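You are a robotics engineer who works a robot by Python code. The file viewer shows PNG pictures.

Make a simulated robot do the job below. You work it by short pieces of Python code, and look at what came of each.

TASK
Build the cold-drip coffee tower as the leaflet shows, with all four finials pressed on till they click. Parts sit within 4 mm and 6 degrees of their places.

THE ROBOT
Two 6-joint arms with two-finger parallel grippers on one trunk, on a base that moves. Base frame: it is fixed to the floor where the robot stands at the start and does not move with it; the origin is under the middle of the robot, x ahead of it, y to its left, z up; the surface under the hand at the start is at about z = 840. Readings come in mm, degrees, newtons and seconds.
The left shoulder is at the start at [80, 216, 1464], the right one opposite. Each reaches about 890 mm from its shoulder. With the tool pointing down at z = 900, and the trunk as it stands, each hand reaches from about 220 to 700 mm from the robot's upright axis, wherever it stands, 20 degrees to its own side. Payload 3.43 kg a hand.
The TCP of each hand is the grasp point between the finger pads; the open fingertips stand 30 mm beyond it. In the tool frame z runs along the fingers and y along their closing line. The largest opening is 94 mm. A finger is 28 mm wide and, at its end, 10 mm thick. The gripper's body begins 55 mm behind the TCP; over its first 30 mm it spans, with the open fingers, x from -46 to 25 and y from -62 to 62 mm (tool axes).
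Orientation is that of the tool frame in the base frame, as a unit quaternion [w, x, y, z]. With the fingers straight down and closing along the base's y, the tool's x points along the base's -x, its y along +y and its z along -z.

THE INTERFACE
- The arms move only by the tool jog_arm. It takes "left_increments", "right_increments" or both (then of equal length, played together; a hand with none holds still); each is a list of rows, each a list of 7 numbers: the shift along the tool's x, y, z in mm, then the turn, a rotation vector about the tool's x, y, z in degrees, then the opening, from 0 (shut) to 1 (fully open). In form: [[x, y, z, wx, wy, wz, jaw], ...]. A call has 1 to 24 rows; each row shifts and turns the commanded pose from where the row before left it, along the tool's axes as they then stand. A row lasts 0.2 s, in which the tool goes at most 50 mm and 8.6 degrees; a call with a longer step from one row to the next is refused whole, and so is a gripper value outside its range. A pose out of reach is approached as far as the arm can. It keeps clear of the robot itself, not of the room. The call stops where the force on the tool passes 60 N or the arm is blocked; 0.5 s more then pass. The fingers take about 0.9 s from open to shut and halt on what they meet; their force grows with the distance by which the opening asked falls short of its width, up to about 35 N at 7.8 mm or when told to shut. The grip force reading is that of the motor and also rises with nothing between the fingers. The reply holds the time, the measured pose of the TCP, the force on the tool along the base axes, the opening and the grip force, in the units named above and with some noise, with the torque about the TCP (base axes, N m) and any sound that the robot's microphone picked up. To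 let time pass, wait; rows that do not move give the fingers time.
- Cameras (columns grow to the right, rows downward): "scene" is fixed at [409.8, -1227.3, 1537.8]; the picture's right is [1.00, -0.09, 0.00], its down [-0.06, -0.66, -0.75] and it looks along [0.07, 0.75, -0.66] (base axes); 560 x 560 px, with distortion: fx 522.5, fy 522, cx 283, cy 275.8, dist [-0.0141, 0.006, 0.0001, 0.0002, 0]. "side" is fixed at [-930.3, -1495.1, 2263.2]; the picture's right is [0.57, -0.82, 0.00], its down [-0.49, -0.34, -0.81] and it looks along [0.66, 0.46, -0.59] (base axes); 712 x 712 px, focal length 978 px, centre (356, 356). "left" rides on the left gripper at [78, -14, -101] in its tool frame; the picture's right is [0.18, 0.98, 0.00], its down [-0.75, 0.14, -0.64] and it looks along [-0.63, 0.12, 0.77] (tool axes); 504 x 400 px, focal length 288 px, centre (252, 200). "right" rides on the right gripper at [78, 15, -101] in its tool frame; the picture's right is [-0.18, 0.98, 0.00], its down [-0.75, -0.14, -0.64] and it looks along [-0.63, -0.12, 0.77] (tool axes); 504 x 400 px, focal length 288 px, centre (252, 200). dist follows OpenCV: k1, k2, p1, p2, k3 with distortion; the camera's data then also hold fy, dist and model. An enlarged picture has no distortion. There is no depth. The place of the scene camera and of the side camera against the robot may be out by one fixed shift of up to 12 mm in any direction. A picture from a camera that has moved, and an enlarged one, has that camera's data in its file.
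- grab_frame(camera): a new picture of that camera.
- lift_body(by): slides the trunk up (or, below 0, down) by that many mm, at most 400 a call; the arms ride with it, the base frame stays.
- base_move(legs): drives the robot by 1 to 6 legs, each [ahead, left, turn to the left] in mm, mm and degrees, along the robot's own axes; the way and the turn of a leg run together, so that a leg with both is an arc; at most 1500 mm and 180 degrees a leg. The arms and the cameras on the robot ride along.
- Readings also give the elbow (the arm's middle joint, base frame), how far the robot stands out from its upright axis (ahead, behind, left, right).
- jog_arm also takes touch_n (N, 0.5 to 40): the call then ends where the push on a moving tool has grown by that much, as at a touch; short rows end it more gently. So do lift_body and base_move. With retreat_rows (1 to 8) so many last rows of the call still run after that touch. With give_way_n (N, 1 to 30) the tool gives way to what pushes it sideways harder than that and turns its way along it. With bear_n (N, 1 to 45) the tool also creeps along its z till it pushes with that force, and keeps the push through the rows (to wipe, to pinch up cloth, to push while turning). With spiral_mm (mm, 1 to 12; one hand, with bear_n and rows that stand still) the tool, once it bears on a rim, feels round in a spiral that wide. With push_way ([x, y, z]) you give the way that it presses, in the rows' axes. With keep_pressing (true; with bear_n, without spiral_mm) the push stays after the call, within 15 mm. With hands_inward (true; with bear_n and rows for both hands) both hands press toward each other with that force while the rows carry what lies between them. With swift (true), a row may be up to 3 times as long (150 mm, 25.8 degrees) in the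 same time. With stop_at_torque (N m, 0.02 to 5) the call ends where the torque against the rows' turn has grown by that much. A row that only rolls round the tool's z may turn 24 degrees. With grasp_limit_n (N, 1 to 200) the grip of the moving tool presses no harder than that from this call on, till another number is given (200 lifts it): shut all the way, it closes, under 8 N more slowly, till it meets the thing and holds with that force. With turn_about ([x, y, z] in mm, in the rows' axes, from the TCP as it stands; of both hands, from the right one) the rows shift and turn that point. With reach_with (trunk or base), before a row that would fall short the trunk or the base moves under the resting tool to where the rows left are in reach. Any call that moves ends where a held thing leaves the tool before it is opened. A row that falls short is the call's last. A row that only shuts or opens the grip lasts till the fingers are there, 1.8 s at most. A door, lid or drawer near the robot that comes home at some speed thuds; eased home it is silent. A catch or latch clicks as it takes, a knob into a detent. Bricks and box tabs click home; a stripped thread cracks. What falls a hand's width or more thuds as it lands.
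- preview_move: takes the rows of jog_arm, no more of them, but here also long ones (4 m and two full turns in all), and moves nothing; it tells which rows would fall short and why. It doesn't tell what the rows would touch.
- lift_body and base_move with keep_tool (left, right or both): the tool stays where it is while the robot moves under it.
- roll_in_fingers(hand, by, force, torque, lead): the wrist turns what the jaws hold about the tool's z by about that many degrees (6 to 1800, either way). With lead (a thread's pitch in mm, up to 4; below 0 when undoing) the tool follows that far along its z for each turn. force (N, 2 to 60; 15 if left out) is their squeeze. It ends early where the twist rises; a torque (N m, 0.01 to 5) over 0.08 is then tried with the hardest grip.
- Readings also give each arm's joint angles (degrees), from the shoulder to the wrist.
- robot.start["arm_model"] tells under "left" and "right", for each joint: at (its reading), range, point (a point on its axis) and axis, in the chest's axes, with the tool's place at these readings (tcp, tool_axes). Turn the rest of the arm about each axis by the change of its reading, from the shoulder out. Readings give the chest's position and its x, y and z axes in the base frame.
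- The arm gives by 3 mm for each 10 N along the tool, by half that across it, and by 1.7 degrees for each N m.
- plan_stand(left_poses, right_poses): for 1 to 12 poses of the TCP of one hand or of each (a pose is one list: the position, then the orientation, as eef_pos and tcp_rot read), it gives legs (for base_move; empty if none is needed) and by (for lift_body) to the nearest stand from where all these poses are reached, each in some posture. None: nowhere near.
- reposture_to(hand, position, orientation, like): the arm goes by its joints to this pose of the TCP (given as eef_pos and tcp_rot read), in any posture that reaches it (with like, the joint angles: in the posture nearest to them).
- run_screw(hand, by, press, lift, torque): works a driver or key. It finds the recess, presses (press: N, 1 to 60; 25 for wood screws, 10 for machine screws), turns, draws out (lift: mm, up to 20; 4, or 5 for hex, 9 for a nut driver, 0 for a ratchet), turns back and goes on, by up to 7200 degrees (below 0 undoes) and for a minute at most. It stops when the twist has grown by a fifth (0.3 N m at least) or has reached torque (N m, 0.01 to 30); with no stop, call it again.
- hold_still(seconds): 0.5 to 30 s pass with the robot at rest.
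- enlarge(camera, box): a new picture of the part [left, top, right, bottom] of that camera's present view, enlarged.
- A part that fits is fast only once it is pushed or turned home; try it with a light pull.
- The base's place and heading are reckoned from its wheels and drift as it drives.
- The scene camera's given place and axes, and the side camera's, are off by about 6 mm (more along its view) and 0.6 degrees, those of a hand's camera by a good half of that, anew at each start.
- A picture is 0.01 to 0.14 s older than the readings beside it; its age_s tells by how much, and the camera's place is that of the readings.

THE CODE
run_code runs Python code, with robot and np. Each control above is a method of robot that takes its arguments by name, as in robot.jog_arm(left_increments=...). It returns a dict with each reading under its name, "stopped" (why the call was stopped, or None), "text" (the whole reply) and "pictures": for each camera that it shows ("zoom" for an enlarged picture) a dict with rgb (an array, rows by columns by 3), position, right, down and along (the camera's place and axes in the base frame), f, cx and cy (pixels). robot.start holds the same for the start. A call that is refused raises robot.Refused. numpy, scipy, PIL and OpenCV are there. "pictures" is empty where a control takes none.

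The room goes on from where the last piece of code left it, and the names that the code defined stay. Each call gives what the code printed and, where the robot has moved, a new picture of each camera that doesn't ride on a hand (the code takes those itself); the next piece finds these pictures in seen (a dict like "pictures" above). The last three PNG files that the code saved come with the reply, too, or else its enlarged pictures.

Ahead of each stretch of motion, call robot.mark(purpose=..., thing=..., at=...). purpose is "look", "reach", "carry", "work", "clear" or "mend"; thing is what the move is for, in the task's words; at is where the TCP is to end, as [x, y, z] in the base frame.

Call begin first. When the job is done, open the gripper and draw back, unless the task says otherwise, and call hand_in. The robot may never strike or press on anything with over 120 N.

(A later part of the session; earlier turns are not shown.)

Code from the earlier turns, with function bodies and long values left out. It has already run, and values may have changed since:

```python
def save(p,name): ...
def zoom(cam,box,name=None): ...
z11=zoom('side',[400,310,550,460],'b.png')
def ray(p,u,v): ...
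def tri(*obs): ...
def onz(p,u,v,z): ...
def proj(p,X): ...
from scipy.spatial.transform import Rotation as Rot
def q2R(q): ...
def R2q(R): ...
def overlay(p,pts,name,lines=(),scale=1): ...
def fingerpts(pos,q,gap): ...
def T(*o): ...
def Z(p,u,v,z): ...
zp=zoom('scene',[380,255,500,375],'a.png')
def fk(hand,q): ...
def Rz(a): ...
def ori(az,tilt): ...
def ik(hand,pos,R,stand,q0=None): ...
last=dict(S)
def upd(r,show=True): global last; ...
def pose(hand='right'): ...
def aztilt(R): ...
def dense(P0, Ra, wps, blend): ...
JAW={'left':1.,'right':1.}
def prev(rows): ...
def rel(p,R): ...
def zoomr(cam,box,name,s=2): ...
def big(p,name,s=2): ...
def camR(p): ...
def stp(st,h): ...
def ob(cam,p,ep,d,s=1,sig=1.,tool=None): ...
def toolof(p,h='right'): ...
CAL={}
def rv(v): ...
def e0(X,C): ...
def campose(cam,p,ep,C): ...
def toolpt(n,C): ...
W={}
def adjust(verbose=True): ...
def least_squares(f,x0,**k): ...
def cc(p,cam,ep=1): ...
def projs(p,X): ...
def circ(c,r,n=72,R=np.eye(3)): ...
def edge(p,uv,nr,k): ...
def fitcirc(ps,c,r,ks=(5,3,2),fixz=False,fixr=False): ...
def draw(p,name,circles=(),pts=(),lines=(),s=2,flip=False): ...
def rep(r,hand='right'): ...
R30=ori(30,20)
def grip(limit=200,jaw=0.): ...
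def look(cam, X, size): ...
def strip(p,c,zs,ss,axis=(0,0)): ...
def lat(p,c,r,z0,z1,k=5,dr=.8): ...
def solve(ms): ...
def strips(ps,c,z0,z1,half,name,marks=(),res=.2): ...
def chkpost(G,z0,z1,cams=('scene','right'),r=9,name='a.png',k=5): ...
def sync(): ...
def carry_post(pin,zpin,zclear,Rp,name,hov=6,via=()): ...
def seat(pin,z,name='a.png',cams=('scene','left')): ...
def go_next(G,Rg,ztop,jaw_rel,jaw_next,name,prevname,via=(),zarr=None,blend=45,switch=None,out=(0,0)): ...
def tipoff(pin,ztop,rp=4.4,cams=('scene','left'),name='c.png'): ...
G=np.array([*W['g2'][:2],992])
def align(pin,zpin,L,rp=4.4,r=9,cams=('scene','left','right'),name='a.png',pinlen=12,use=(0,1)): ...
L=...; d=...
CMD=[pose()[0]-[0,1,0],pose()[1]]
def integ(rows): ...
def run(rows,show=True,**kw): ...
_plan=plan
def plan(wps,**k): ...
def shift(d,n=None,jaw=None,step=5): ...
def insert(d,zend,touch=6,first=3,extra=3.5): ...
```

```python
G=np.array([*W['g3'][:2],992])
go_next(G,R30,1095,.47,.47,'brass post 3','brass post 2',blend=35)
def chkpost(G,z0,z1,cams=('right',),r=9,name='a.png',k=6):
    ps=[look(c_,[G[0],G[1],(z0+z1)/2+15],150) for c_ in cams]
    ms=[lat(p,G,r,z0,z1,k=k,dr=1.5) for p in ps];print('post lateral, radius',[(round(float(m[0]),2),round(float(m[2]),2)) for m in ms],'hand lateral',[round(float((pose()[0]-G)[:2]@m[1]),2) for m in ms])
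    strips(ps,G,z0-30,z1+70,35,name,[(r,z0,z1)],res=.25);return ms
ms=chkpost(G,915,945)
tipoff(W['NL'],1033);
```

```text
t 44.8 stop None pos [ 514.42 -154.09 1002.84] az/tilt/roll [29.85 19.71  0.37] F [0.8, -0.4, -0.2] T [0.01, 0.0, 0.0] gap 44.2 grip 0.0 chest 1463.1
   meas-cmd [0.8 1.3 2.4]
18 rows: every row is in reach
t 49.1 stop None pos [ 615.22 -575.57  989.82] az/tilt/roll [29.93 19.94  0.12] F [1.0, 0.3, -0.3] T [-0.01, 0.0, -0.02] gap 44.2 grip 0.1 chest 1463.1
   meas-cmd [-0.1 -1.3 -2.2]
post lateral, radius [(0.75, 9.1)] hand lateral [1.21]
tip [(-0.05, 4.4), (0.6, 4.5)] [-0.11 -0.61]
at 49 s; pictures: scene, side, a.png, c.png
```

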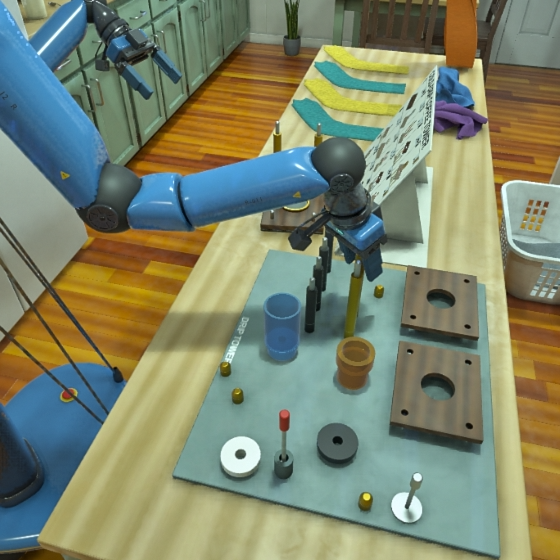

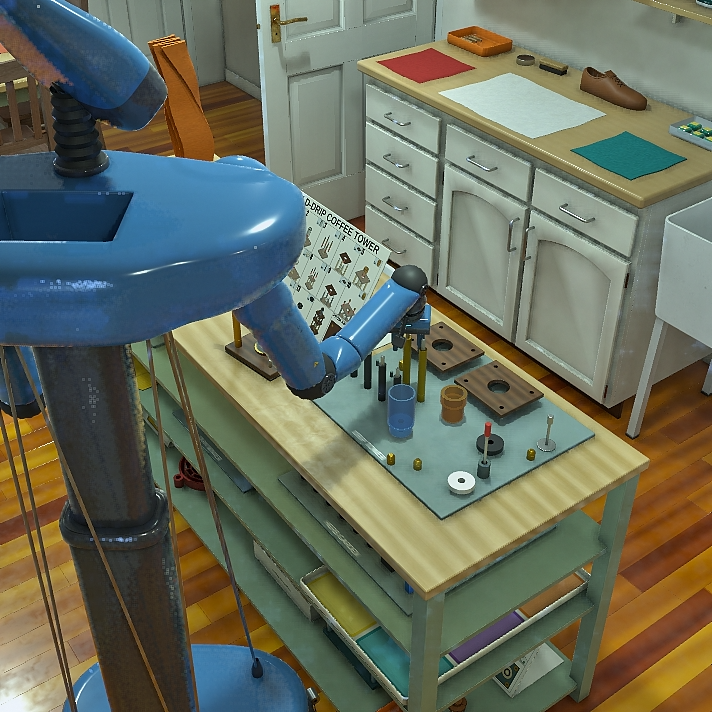

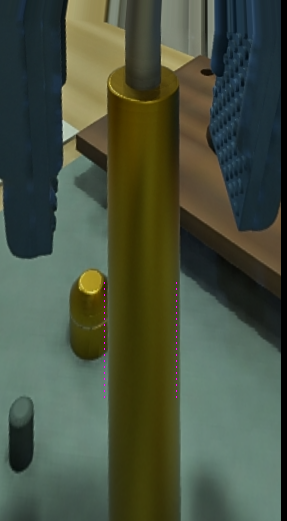

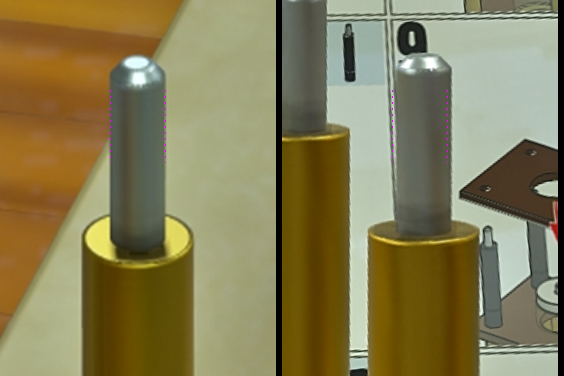

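```python
CMD[0][2]=pose()[0][2]
def go_next(G,Rg,ztop,jaw_rel,jaw_next,name,prevname,via=(),zarr=None,blend=45,switch=None,out=(0,0),release=True):
    P0,R_=pose()
    if release:
        robot.mark(purpose='clear',thing=prevname,at=[float(P0[0]),float(P0[1]),float(ztop)])
        run([[0,0,0,0,0,0,jaw_rel]]);P0,R_=pose();CMD[0][2]=P0[2]
    P0=CMD[0];za=ztop if zarr is None else zarr
    rows=plan([([P0[0]+out[0],P0[1]+out[1],ztop],None)]+list(via)+[([G[0],G[1],za],Rg),(G,Rg)],jaw=jaw_rel,blend=blend)
    for i,r_ in enumerate(rows): r_[6]=jaw_rel if i<(switch or 5) else jaw_next
    if 'every row' not in prev(rows): return False
    robot.mark(purpose='reach',thing=name,at=[float(x) for x in G])
    run(rows);return True
robot.mark(purpose='reach',thing='brass post 3',at=list(G))
grip(200)
if 15<last['right_finger_gap']<20:
    L=carry_post(W['FR'],879.6,988,R30,'brass post 3',hov=7)
    if L: print(L);d=align(W['FR'],879.6,L)
```

```text
t 50.3 stop None pos [ 615.2  -575.3   990.23] az/tilt/roll [29.85 19.85  0.09] F [0.2, 0.7, 0.8] T [-0.01, 0.0, -0.01] gap 17.1 grip 35.1 chest 1463.1
   meas-cmd [-0.1 -0.7  0.4]
16 rows: every row is in reach
t 53.9 stop None pos [ 584.12 -287.37 1026.49] az/tilt/roll [29.84 19.95  0.03] F [0.1, 0.4, -0.8] T [0.01, 0.01, 0.05] gap 17.1 grip 34.7 chest 1463.1
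   meas-cmd [ 2.2  0.5 -0.5]
140.43000000000006
pin [(0.5, 4.6), (-1.55, 4.5), (-2.4, 4.6)] post [(1.9, 9.0), (-1.6, 9.1), (0.7, 8.7)] upper [1.6, 3.05, 0.65]
post minus pin [ 1.28 -0.83] predicts [1.4, -0.06, 1.25] tcp minus pin [2.2  0.55]
at 54 s; pictures: scene, side, a.png
```

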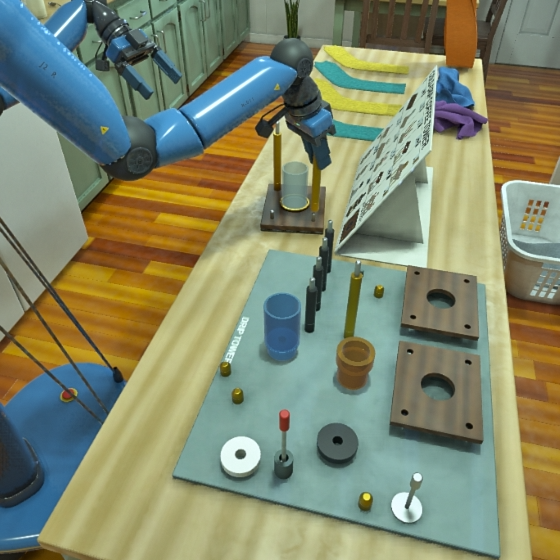

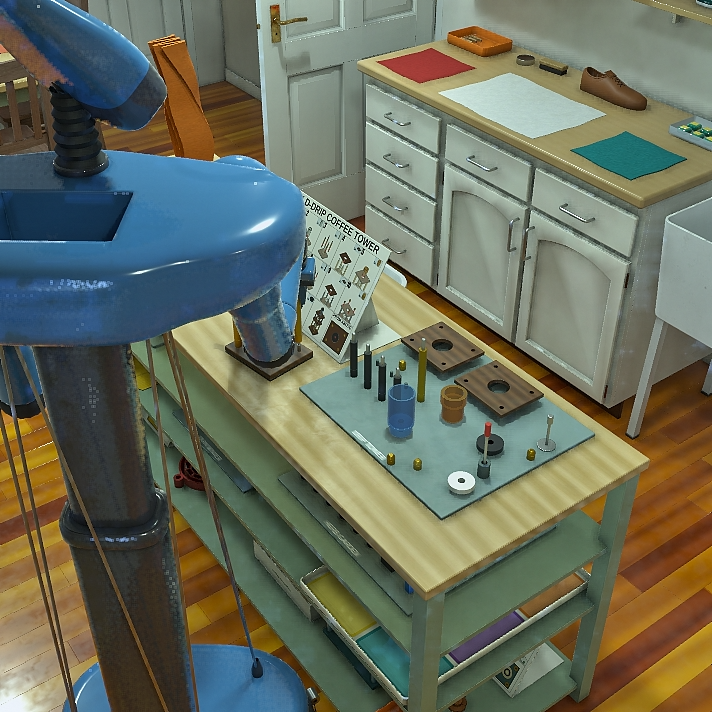

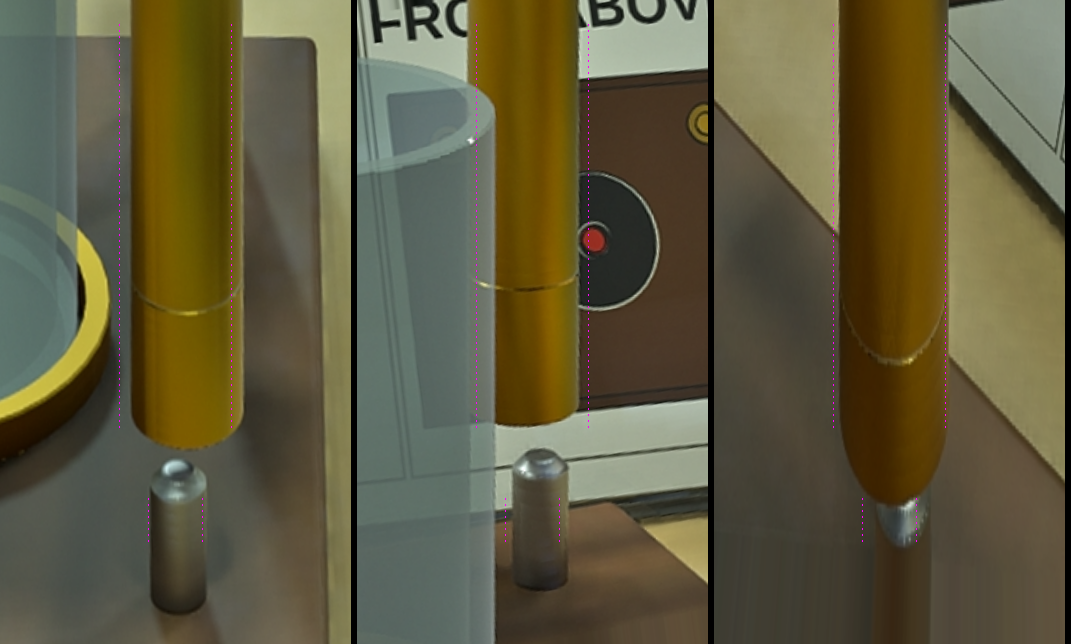

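```python
insert([1.85,2.2],859.5+L,extra=3);print('foot z',pose()[0][2]-L)
seat(W['FR'],859.5);
```

```text
t 56.4 stop None pos [ 581.58 -290.24  999.24] az/tilt/roll [29.83 20.   -0.  ] F [-0.7, 0.0, 3.2] T [-0.05, 0.01, 0.03] gap 17.1 grip 35.5 chest 1463.2
   meas-cmd [ 1.  -0.3  1.9]
foot z 858.81
at 56 s; pictures: scene, side, a.png
```

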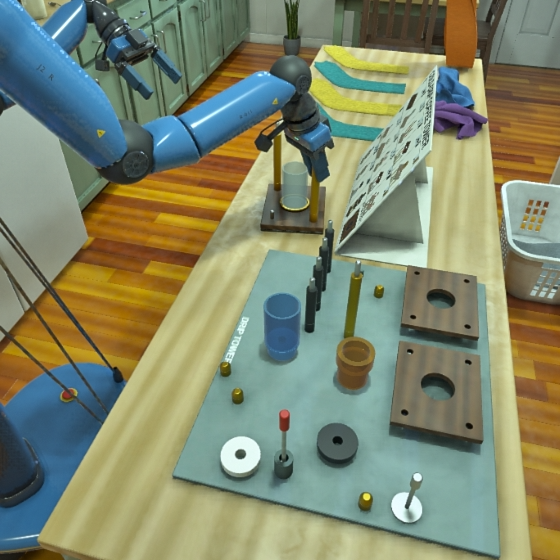

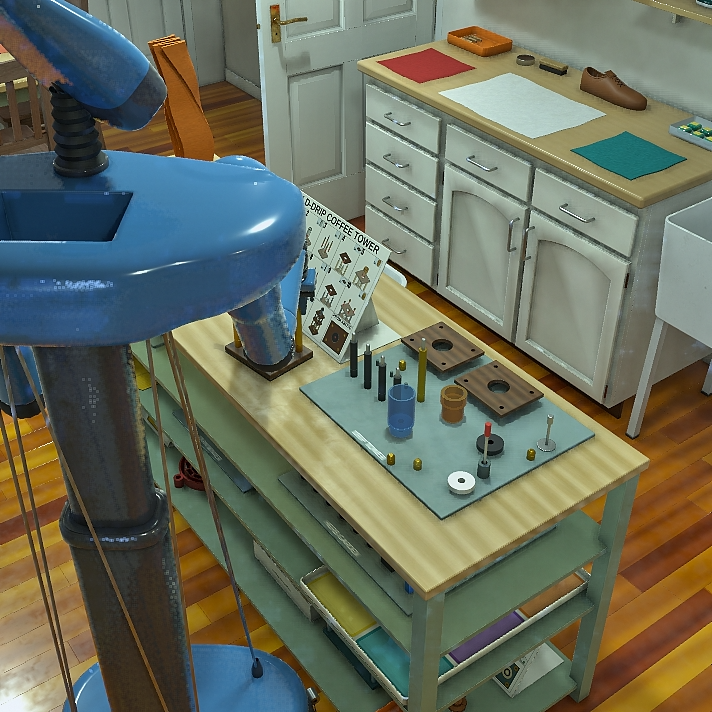

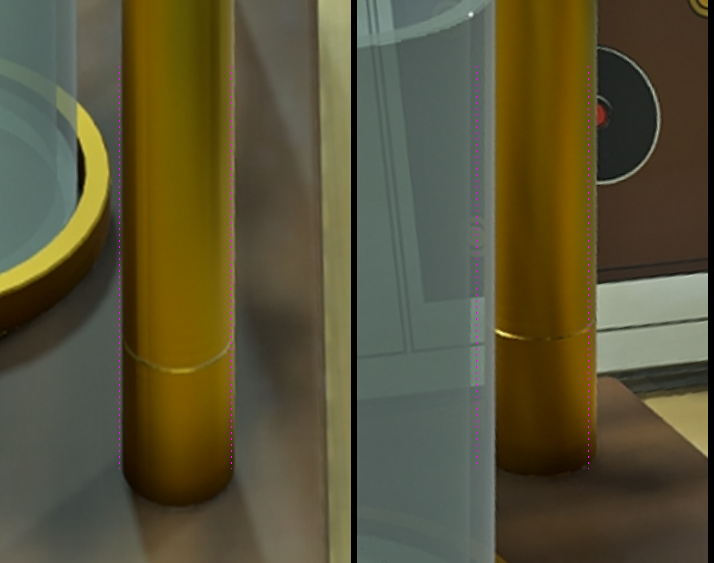

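```python
G=np.array([*W['g4'][:2],992]);R4=ori(25,24)
go_next(G,R4,1095,.47,.47,'brass post 4','brass post 3',zarr=1085,blend=35)
ms=chkpost(G,915,945)
tipoff(W['FR'],1033);
```

```text
t 58.2 stop None pos [ 581.68 -290.11  998.8 ] az/tilt/roll [29.9  19.85  0.07] F [1.0, 0.3, 0.7] T [0.02, 0.0, 0.01] gap 44.0 grip 0.2 chest 1463.1
   meas-cmd [ 0.8 -0.1  1. ]
16 rows: every row is in reach
t 61.9 stop None pos [ 596.45 -628.12  991.98] az/tilt/roll [25.02 24.16 -0.27] F [-1.0, -0.3, -0.1] T [0.0, 0.02, 0.03] gap 44.0 grip 0.0 chest 1463.1
   meas-cmd [-0.5 -1.9 -0. ]
post lateral, radius [(2.15, 9.0)] hand lateral [1.67]
tip [(-0.0, 4.5), (1.15, 4.5)] [-0.22 -1.25]
at 62 s; pictures: scene, side, a.png, c.png
```

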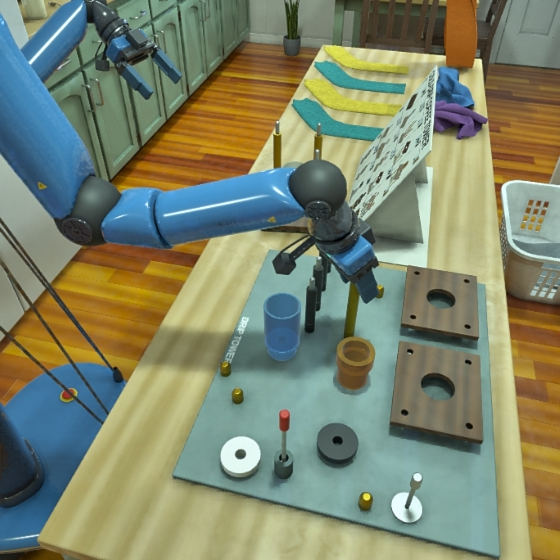

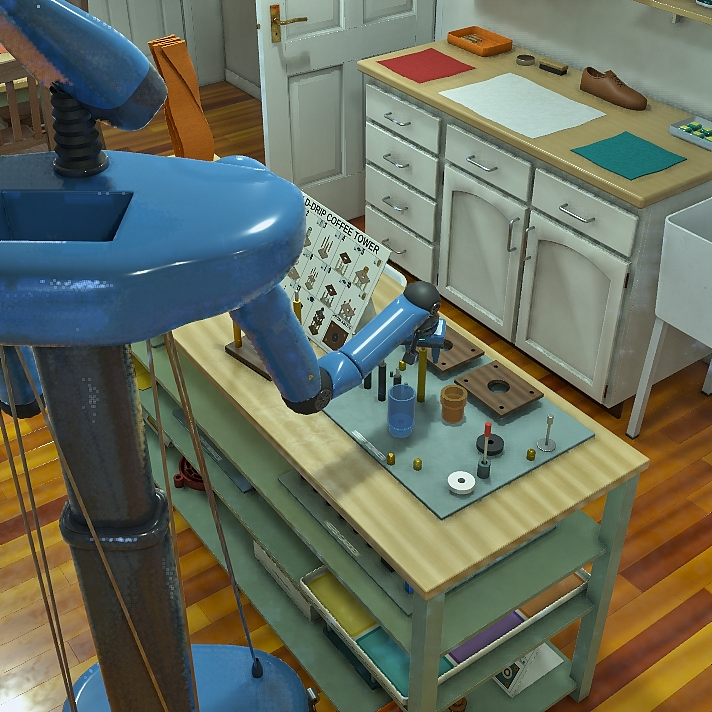

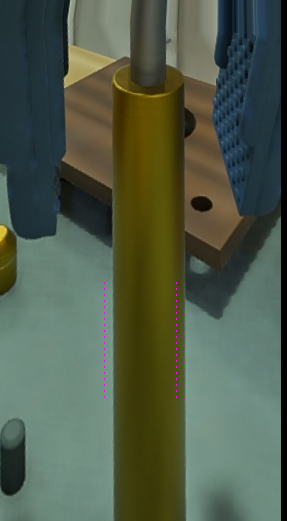

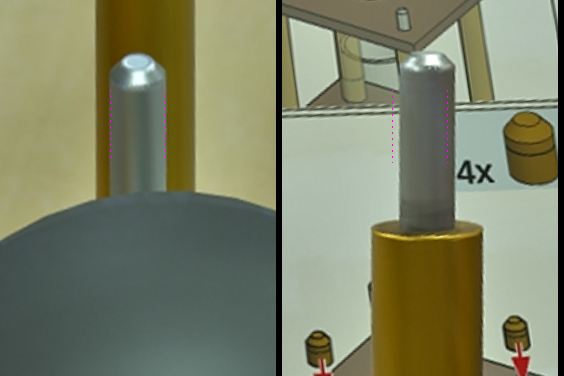

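```python
DW=np.array([-.2,-1.3,0])
CAL['odo']=CAL['odo']+DW
for k in W: W[k]=W[k]+DW
TC=np.array([*np.mean([W[k][:2] for k in('NL','FL','NR','FR')],0),0]);print(TC)
robot.mark(purpose='reach',thing='brass post 4',at=list(G))
grip(200)
if 15<last['right_finger_gap']<20:
    L=carry_post(W['NR'],879.6,986,ori(25,24),'brass post 4',hov=7)
    if L: print(L);d=align(W['NR'],879.6,L)
```

```text
[ 547.53482797 -222.18057336    0.        ]
t 62.8 stop None pos [ 596.93 -628.03  992.09] az/tilt/roll [25.02 24.14 -0.26] F [0.1, -0.4, 0.6] T [0.0, -0.01, 0.0] gap 17.3 grip 34.9 chest 1463.1
   meas-cmd [ 0.1 -1.4  0.1]
18 rows: every row is in reach
t 67.4 stop None pos [ 491.58 -272.77 1028.  ] az/tilt/roll [25.01 24.1  -0.22] F [-0.4, -0.1, -1.9] T [0.04, -0.02, -0.01] gap 17.3 grip 34.8 chest 1463.1
   meas-cmd [ 0.3 -0.1 -0.9]
142.29000000000008
pin [(0.15, 4.5), (-0.0, 4.5), (-2.9, 4.7)] post [(1.35, 8.8), (-0.35, 8.9), (0.35, 8.8)] upper [1.4, -0.4, 0.4]
post minus pin [ 1.16 -0.52] predicts [1.2, -0.35, 0.83] tcp minus pin [ 0.3  -0.09]
at 67 s; pictures: scene, side, a.png
```

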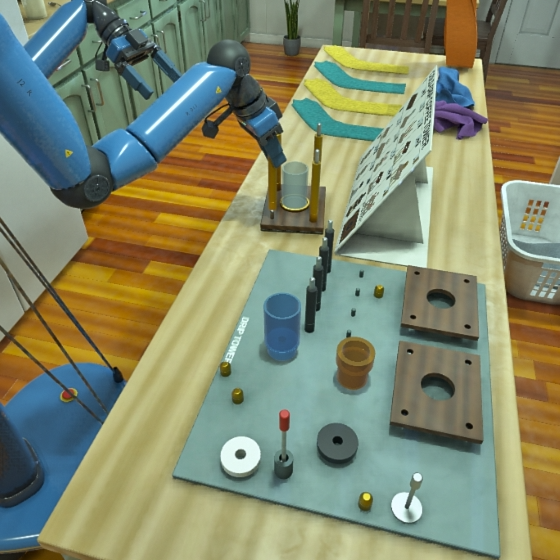

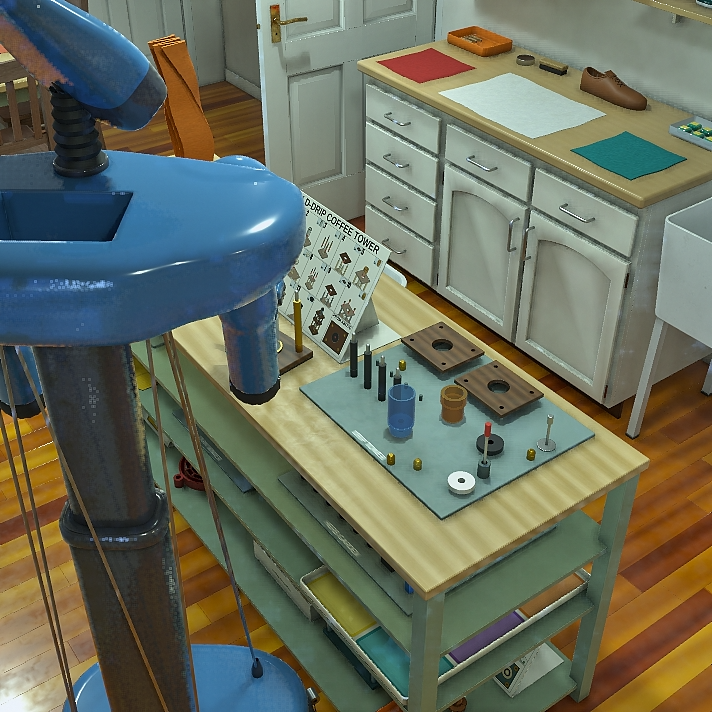

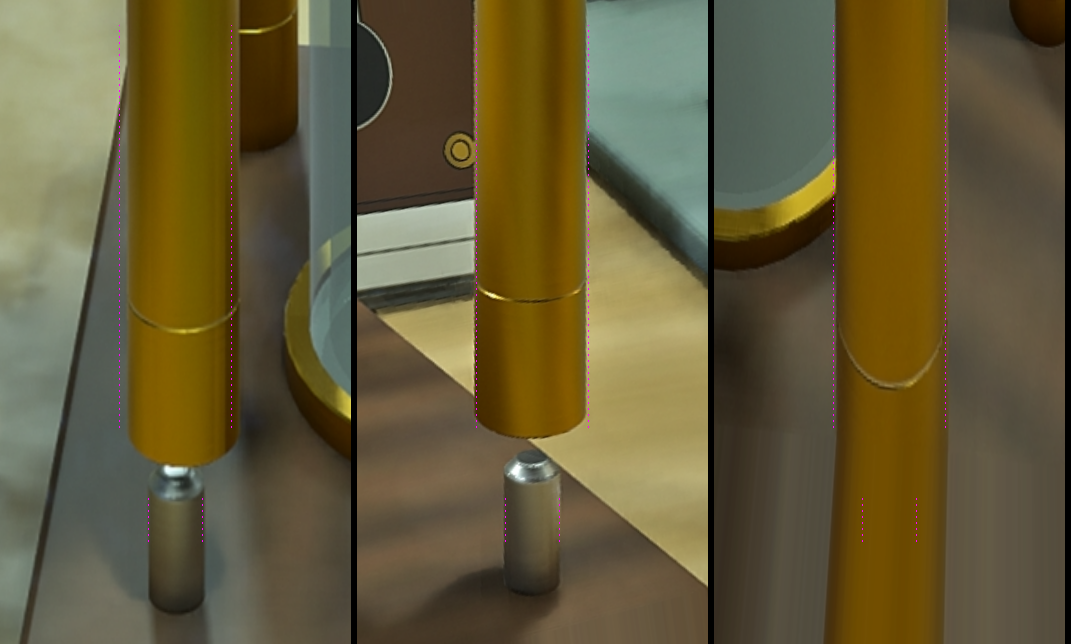

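```python
insert(d,859.5+L,extra=3);print('foot z',pose()[0][2]-L)
seat(W['NR'],859.5);
PL=np.mean([W['L_'+k] for k in('NL','FL','NR','FR')],0);PR=np.mean([W['R_'+k] for k in('NL','FL','NR','FR')],0)
def yawof(pre):
    v=(W[pre+'NL']-W[pre+'NR'])+(W[pre+'FL']-W[pre+'FR']);u=(W[pre+'FL']-W[pre+'NL'])+(W[pre+'FR']-W[pre+'NR'])
    return (np.degrees(np.arctan2(v[1],v[0]))-90)*.63+np.degrees(np.arctan2(u[1],u[0]))*.37
print(PL,yawof('L_'),PR,yawof('R_'),yawof(''))
def plate_model(c,yaw,hx=64,hy=80,rh=25.5,r4=5.7,R=None):
    Q=Rz(yaw) if R is None else R;c=np.array(c)
    return [c+Q@np.array([sx*46,sy*60,0]) for sx in(-1,1) for sy in(-1,1)],[c+Q@np.array([sx*hx,sy*hy,0]) for sx,sy in((-1,-1),(1,-1),(1,1),(-1,1),(-1,-1))]
for nm,Pc_,yw in(('b.png',PL,yawof('L_')),('c.png',PR,yawof('R_'))):
    k1=look('scene',Pc_,230);k2=look('side',Pc_,240);H4,O=plate_model(Pc_,yw)
    print('hole',fitcirc([k1,k2],Pc_,25.5),[fitcirc([k1,k2],h,5.7,ks=(3,2))[0] for h in H4])
    print('edge bottom',tri((cc(zp,'scene'),457,399),(cc(z11,'side'),401,210)))
    draw(k1,nm,[[*Pc_,25.5]]+[[*h,5.7] for h in H4],lines=[O,[o-[0,0,10] for o in O[:2]]])
```

```text
t 69.4 stop None pos [ 490.39 -272.16 1002.75] az/tilt/roll [24.95 24.29  0.03] F [1.1, -0.4, 2.2] T [-0.15, -0.15, 0.0] gap 17.3 grip 34.9 chest 1463.2
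   meas-cmd [0.2 0.  3.3]
foot z 860.4599999999999
[ 773.75825402 -579.51111641  883.3233022 ] -19.481047280502427 [ 706.72158631 -768.13766272  883.33239753] -19.532155533942337 -10.533347003837982
hole (array([ 773.82, -579.61,  883.18,   25.84]), 0.48) [array([ 710.25, -620.79,  883.09,    5.3 ]), array([ 750.6 , -507.61,  882.95,    5.29]), array([ 796.94, -651.75,  883.58,    5.32]), array([ 837.36, -538.51,  883.34,    5.28])]
edge bottom (array([ 808.3, -676.9,  875.4]), [0.4, 0.4])
hole (array([ 706.78, -768.14,  883.26,   25.82]), 0.25) [array([ 643.25, -809.26,  883.1 ,    5.32]), array([ 683.53, -696.13,  883.04,    5.26]), array([ 729.86, -840.31,  883.7 ,    5.31]), array([ 770.22, -727.08,  883.58,    5.27])]
edge bottom (array([ 808.3, -676.9,  875.4]), [0.4, 0.4])
at 69 s; pictures: scene, side, a.png, b.png, c.png
```

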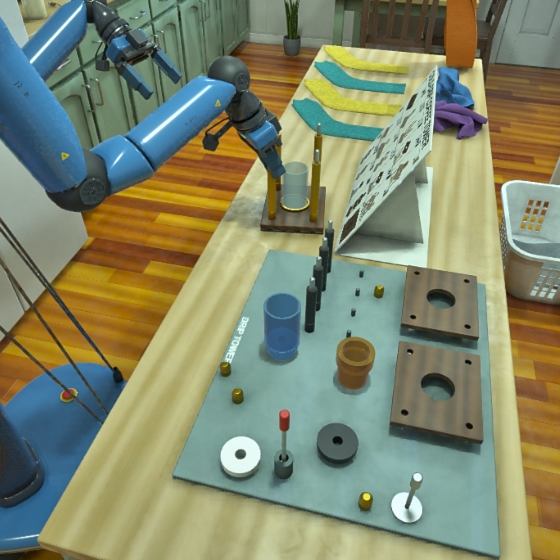

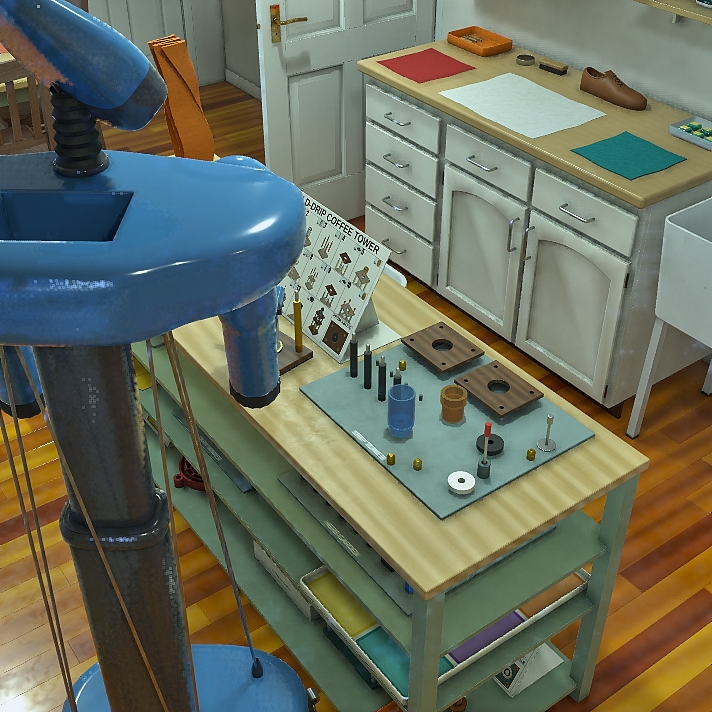

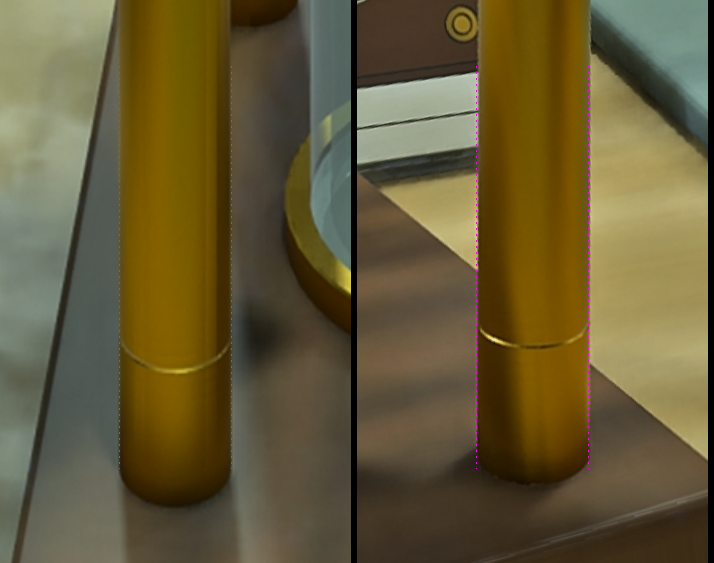

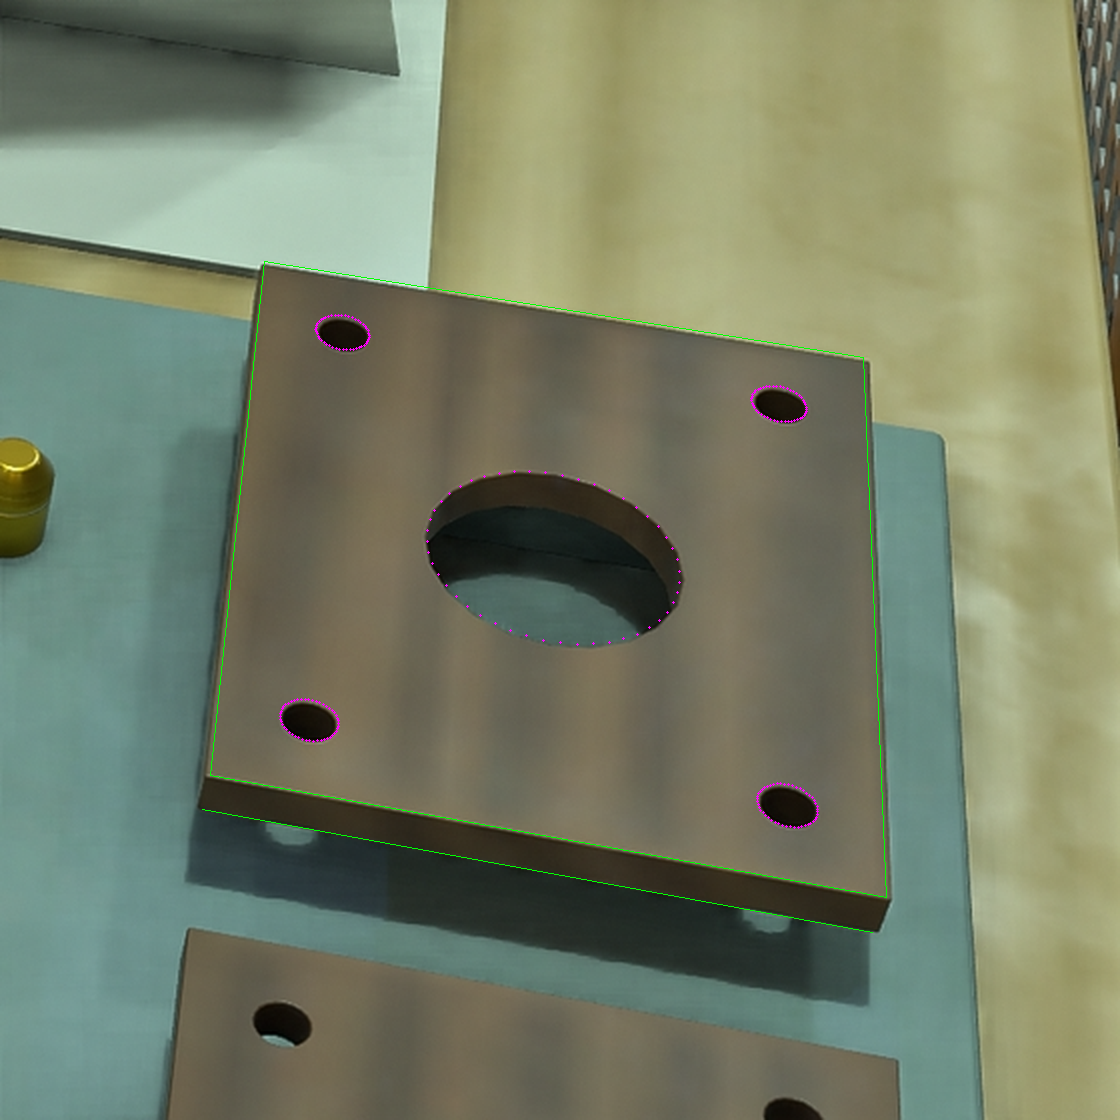

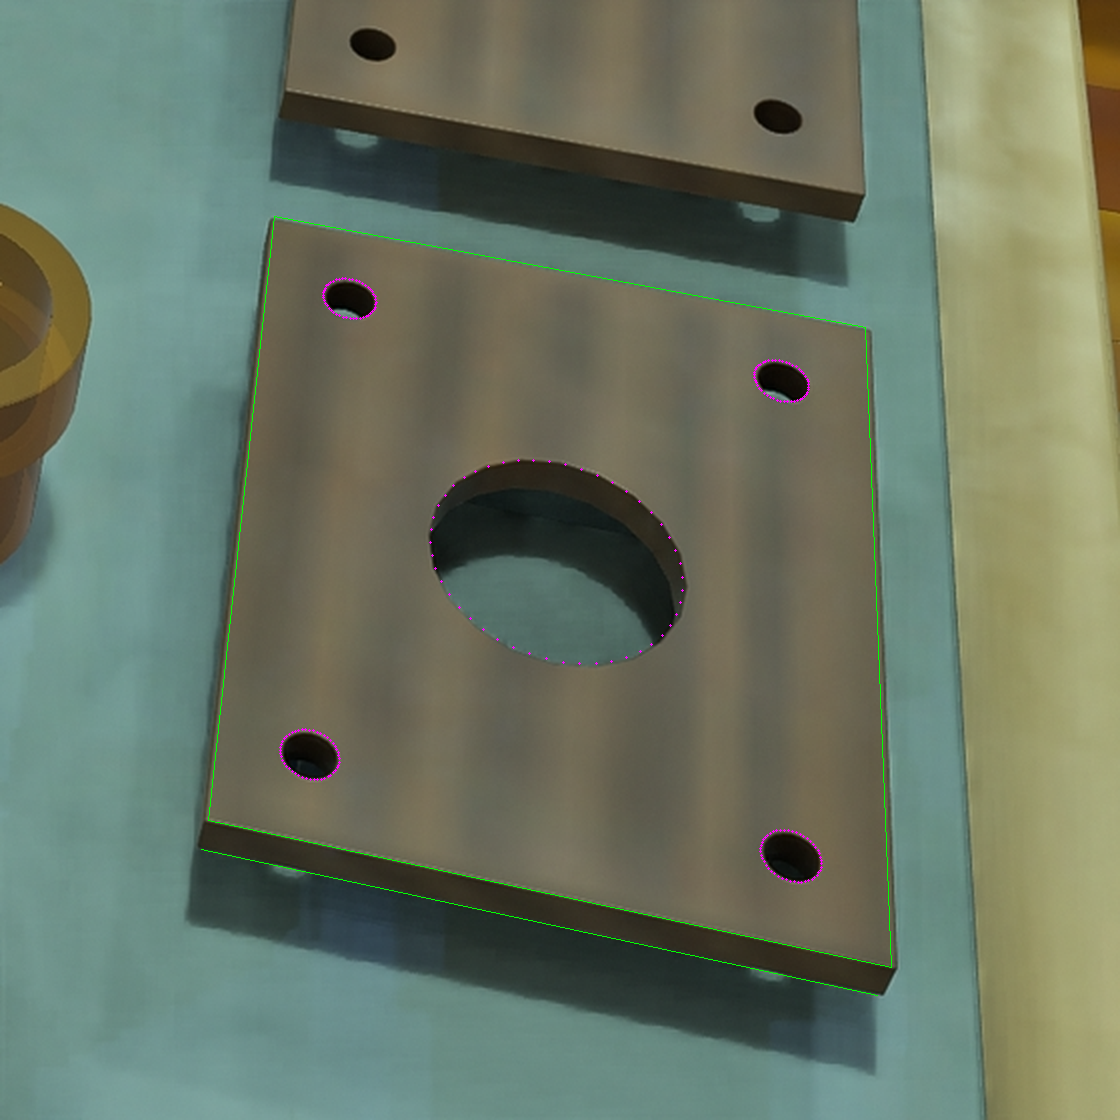

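```python
nv=Rz(-19.5)@[1,0,0];tv=Rz(-19.5)@[0,1,0]
Gp=PL-43.35*nv;Gp[2]=894;Rpl=ori(70.5,0)
B=(-93.5,-440.5,33.4)
print(ik('right',Gp,Rpl,(*B,1293)),ik('right',Gp+[0,0,195],Rpl,(*B,1463)),ik('right',[504.9,-214.3,1075],ori(79.5,0),(*B,1463)))
robot.mark(purpose='clear',thing='brass post 4',at=[490,-272,1090])
run([[0,0,0,0,0,0,.47]]);CMD[0][2]=pose()[0][2]
P0=CMD[0].copy()
rows=plan([([P0[0],P0[1],1100],R4),([600,-480,1100],ori(45,14)),(Gp+[0,0,195],Rpl)],jaw=.47,blend=[35,90])
for i,r_ in enumerate(rows): r_[6]=.47 if i<6 else .61
if 'every row' in prev(rows):
    robot.mark(purpose='reach',thing='middle shelf',at=[float(x) for x in Gp])
    run(rows)
    tips={k:tipoff(W[k],1033,name='c.png') for k in('NL','FL','FR','NR')}
```

```text
(array([ 32.,  56.,   0.,  36.,   0., -92., -69.]), 0.0) (array([ 32.,  56.,   0.,  41.,   0., -97., -69.]), 0.0) (array([  -8.,   36.,    0.,   77.,    0., -113.,  -38.]), 0.0)
t 70.1 stop None pos [ 489.98 -271.54 1000.27] az/tilt/roll [24.89 24.19 -0.04] F [0.8, -1.1, 0.1] T [-0.03, 0.0, -0.02] gap 44.3 grip 0.1 chest 1463.1
   meas-cmd [-0.3  0.6 -0. ]
15 rows: every row is in reach
t 73.7 stop None pos [ 731.71 -564.49 1087.18] az/tilt/roll [70.53 -0.01  0.15] F [0.4, 0.5, 0.5] T [0.0, -0.01, -0.01] gap 57.3 grip 0.0 chest 1463.1
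   meas-cmd [-1.2  0.6 -1.8]
tip [(-0.05, 4.4), (-0.7, 4.7)] [0.02 0.77]
tip [(-0.3, 4.5), (-0.0, 4.5)] [-0.28  0.12]
tip [(-0.0, 4.5), (0.2, 4.5)] [-0.04 -0.22]
tip [(-0.3, 4.5), (0.2, 4.5)] [-0.3  -0.01]
at 74 s; pictures: scene, side, c.png
```

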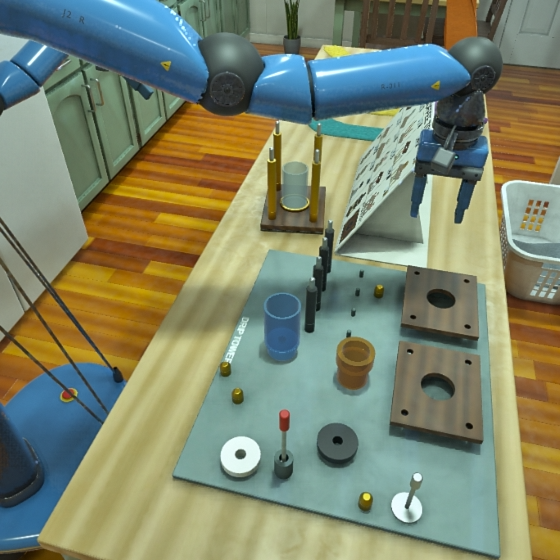

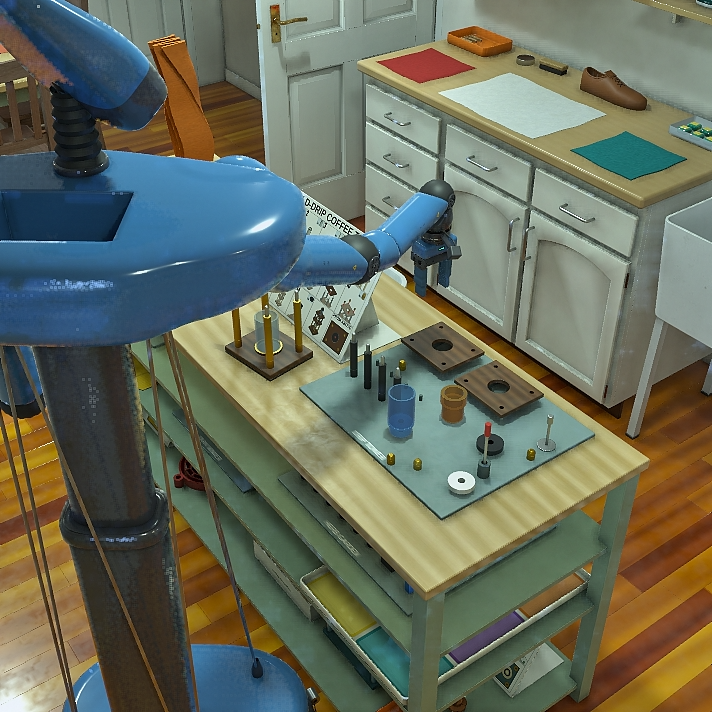

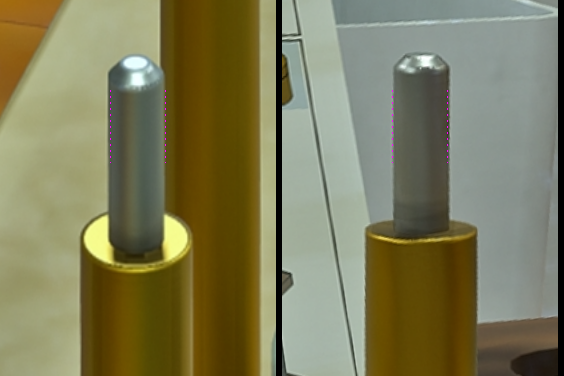

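```python
def lift(by,**kw):
    r=upd(robot.lift_body(by=by,**kw),False);sync();Pp=CMD[0]+[0,0,by];Pm=pose()[0]
    CMD[0]=np.array([*(.6*Pp+.4*Pm)[:2],Pm[2]]);rep(r);print('   meas-cmd',(Pm-Pp).round(1));return r
lift(-165)
kr=look('right',PL-10*nv,170);H4,O=plate_model(PL,-19.5,hx=65)
f=fitcirc([kr],PL,25.8,fixz=True,fixr=True);print(f,f[0][:2]-PL[:2])
ks=look('scene',PL,230);print(fitcirc([ks],H4[0],5.3,fixz=True)[0][:2]-H4[0][:2],fitcirc([ks],H4[2],5.3,fixz=True)[0][:2]-H4[2][:2])
P,R_=pose();fp=[P+R_@np.array([x,s*(28.7+t),30]) for x in(-14,14) for s in(-1,1) for t in(0,10)]
draw(kr,'a.png',[[*PL,25.8]]+[[*h,5.3] for h in H4],[[*q[:2],883.3] for q in fp],[O],flip=True)
draw(ks,'b.png',[[*PL,25.8]]+[[*h,5.3] for h in H4],fp,[O])
```

```text
t 76.2 stop None pos [ 731.24 -563.46  922.34] az/tilt/roll [70.43  0.01  0.17] F [-0.8, 0.0, 0.2] T [0.0, -0.01, -0.01] gap 57.3 grip 0.1 chest 1299.3
   meas-cmd [-1.4  1.4 -1.2]
(array([ 771.95, -577.7 ,  883.32,   25.8 ]), 0.43) [-1.80825402  1.81111641]
[-0.30833388 -0.48550965] [-0.12135106 -0.3752786 ]
at 76 s; pictures: scene, side, a.png, b.png
```

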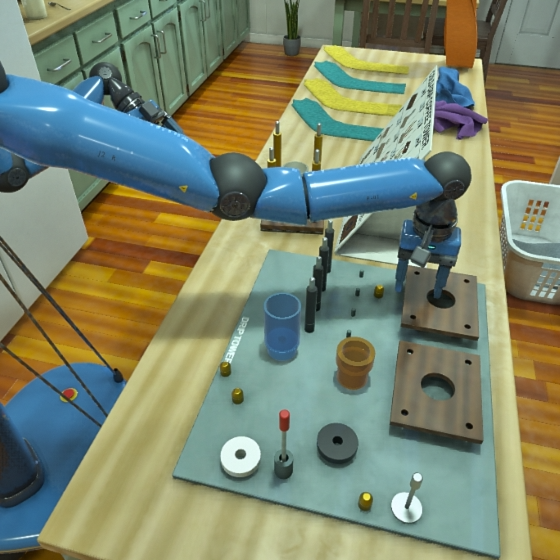

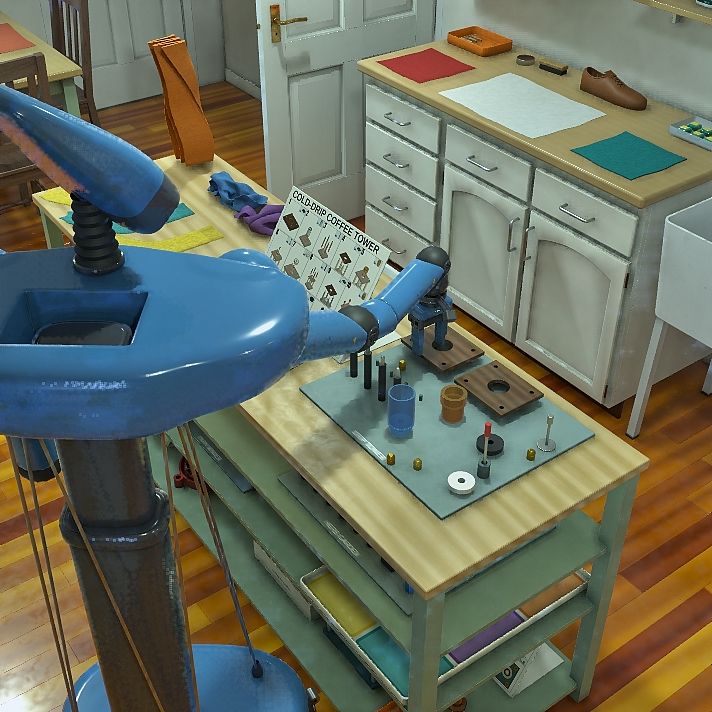

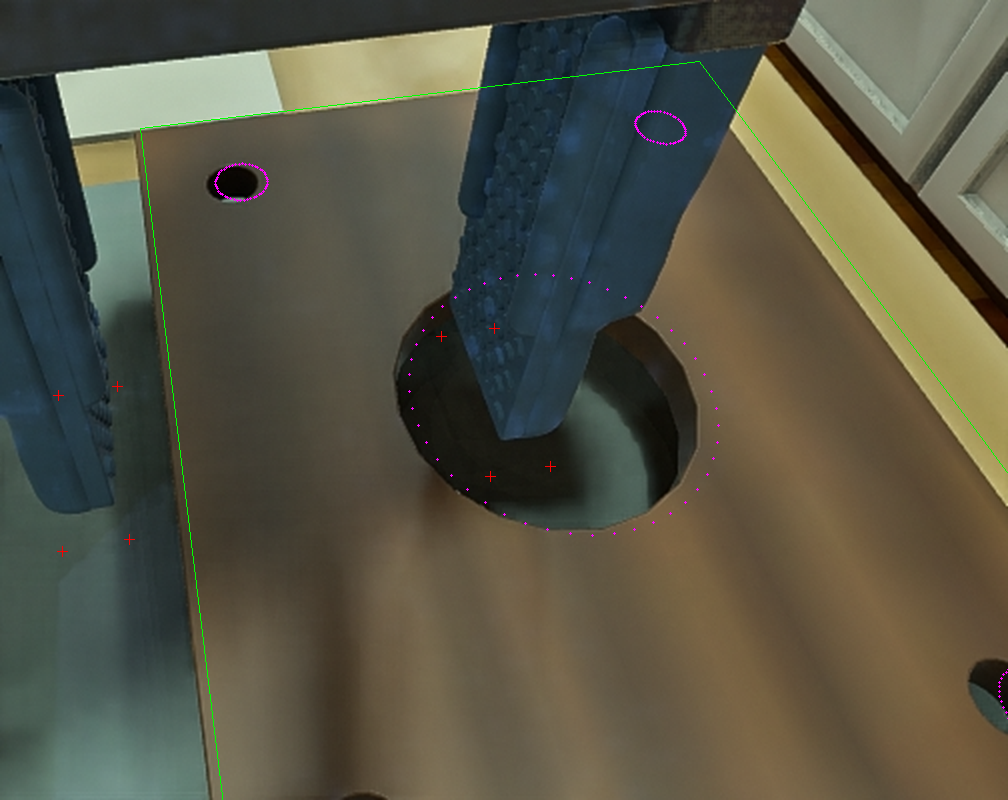

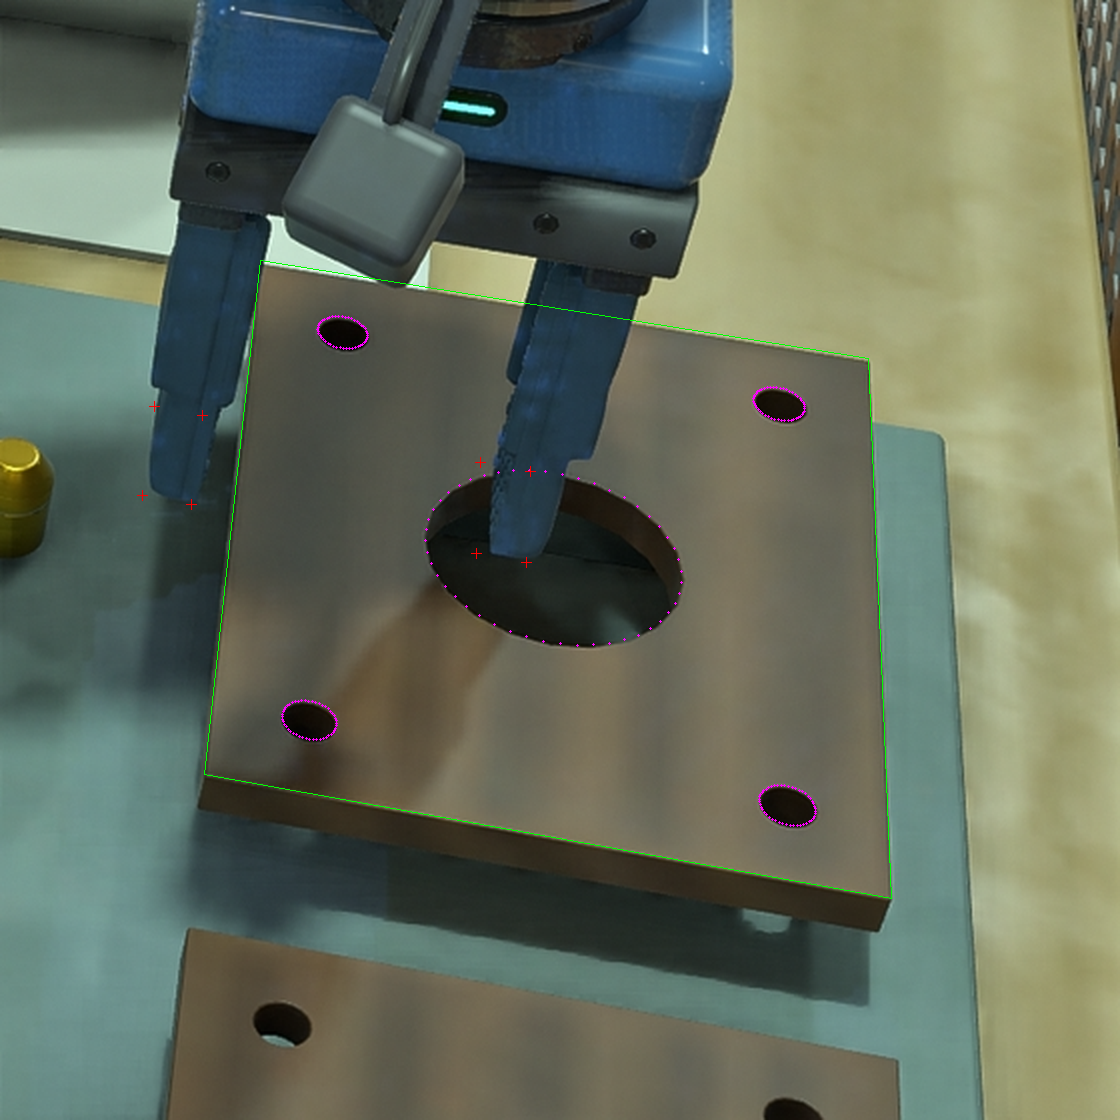

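```python
r=run(shift([0,0,894-pose()[0][2]],step=5),touch_n=6)
if not r['stopped']:
    grip(200)
    kr=look('right',PL-10*nv,200);f=fitcirc([kr],PL+[-1.8,1.8,0],25.8,fixz=True,fixr=True);print(f,f[0][:2]-PL[:2])
    ks=look('scene',PL,230);print([fitcirc([ks],h,5.3,fixz=True)[0][:2]-h[:2] for h in H4])
    draw(kr,'a.png',[f[0]],flip=True);draw(ks,'b.png',[[*PL,25.8]]+[[*h,5.3] for h in H4],[],[O],s=1)
```

```text
t 77.8 stop None pos [ 731.36 -564.29  893.1 ] az/tilt/roll [70.46 -0.04  0.07] F [-0.6, -0.1, 0.3] T [-0.01, 0.0, 0.02] gap 57.3 grip 0.0 chest 1299.3
   meas-cmd [-0.7  0.  -0.9]
t 78.9 stop None pos [ 731.28 -564.    893.1 ] az/tilt/roll [70.46 -0.04  0.06] F [0.9, 0.3, 1.6] T [-0.03, 0.05, 0.01] gap 41.4 grip 34.1 chest 1299.3
   meas-cmd [-0.6  0.3 -0.7]
(array([ 771.57, -579.13,  883.32,   25.8 ]), 0.74) [-2.18825402  0.38111641]
[array([-1.18833388, -0.53550965]), array([ 0.00484301, -0.00248858]), array([-1.43135106, -1.5552786 ]), array([ 0.29182583, -2.35225753])]
at 79 s; pictures: scene, side, a.png, b.png
```

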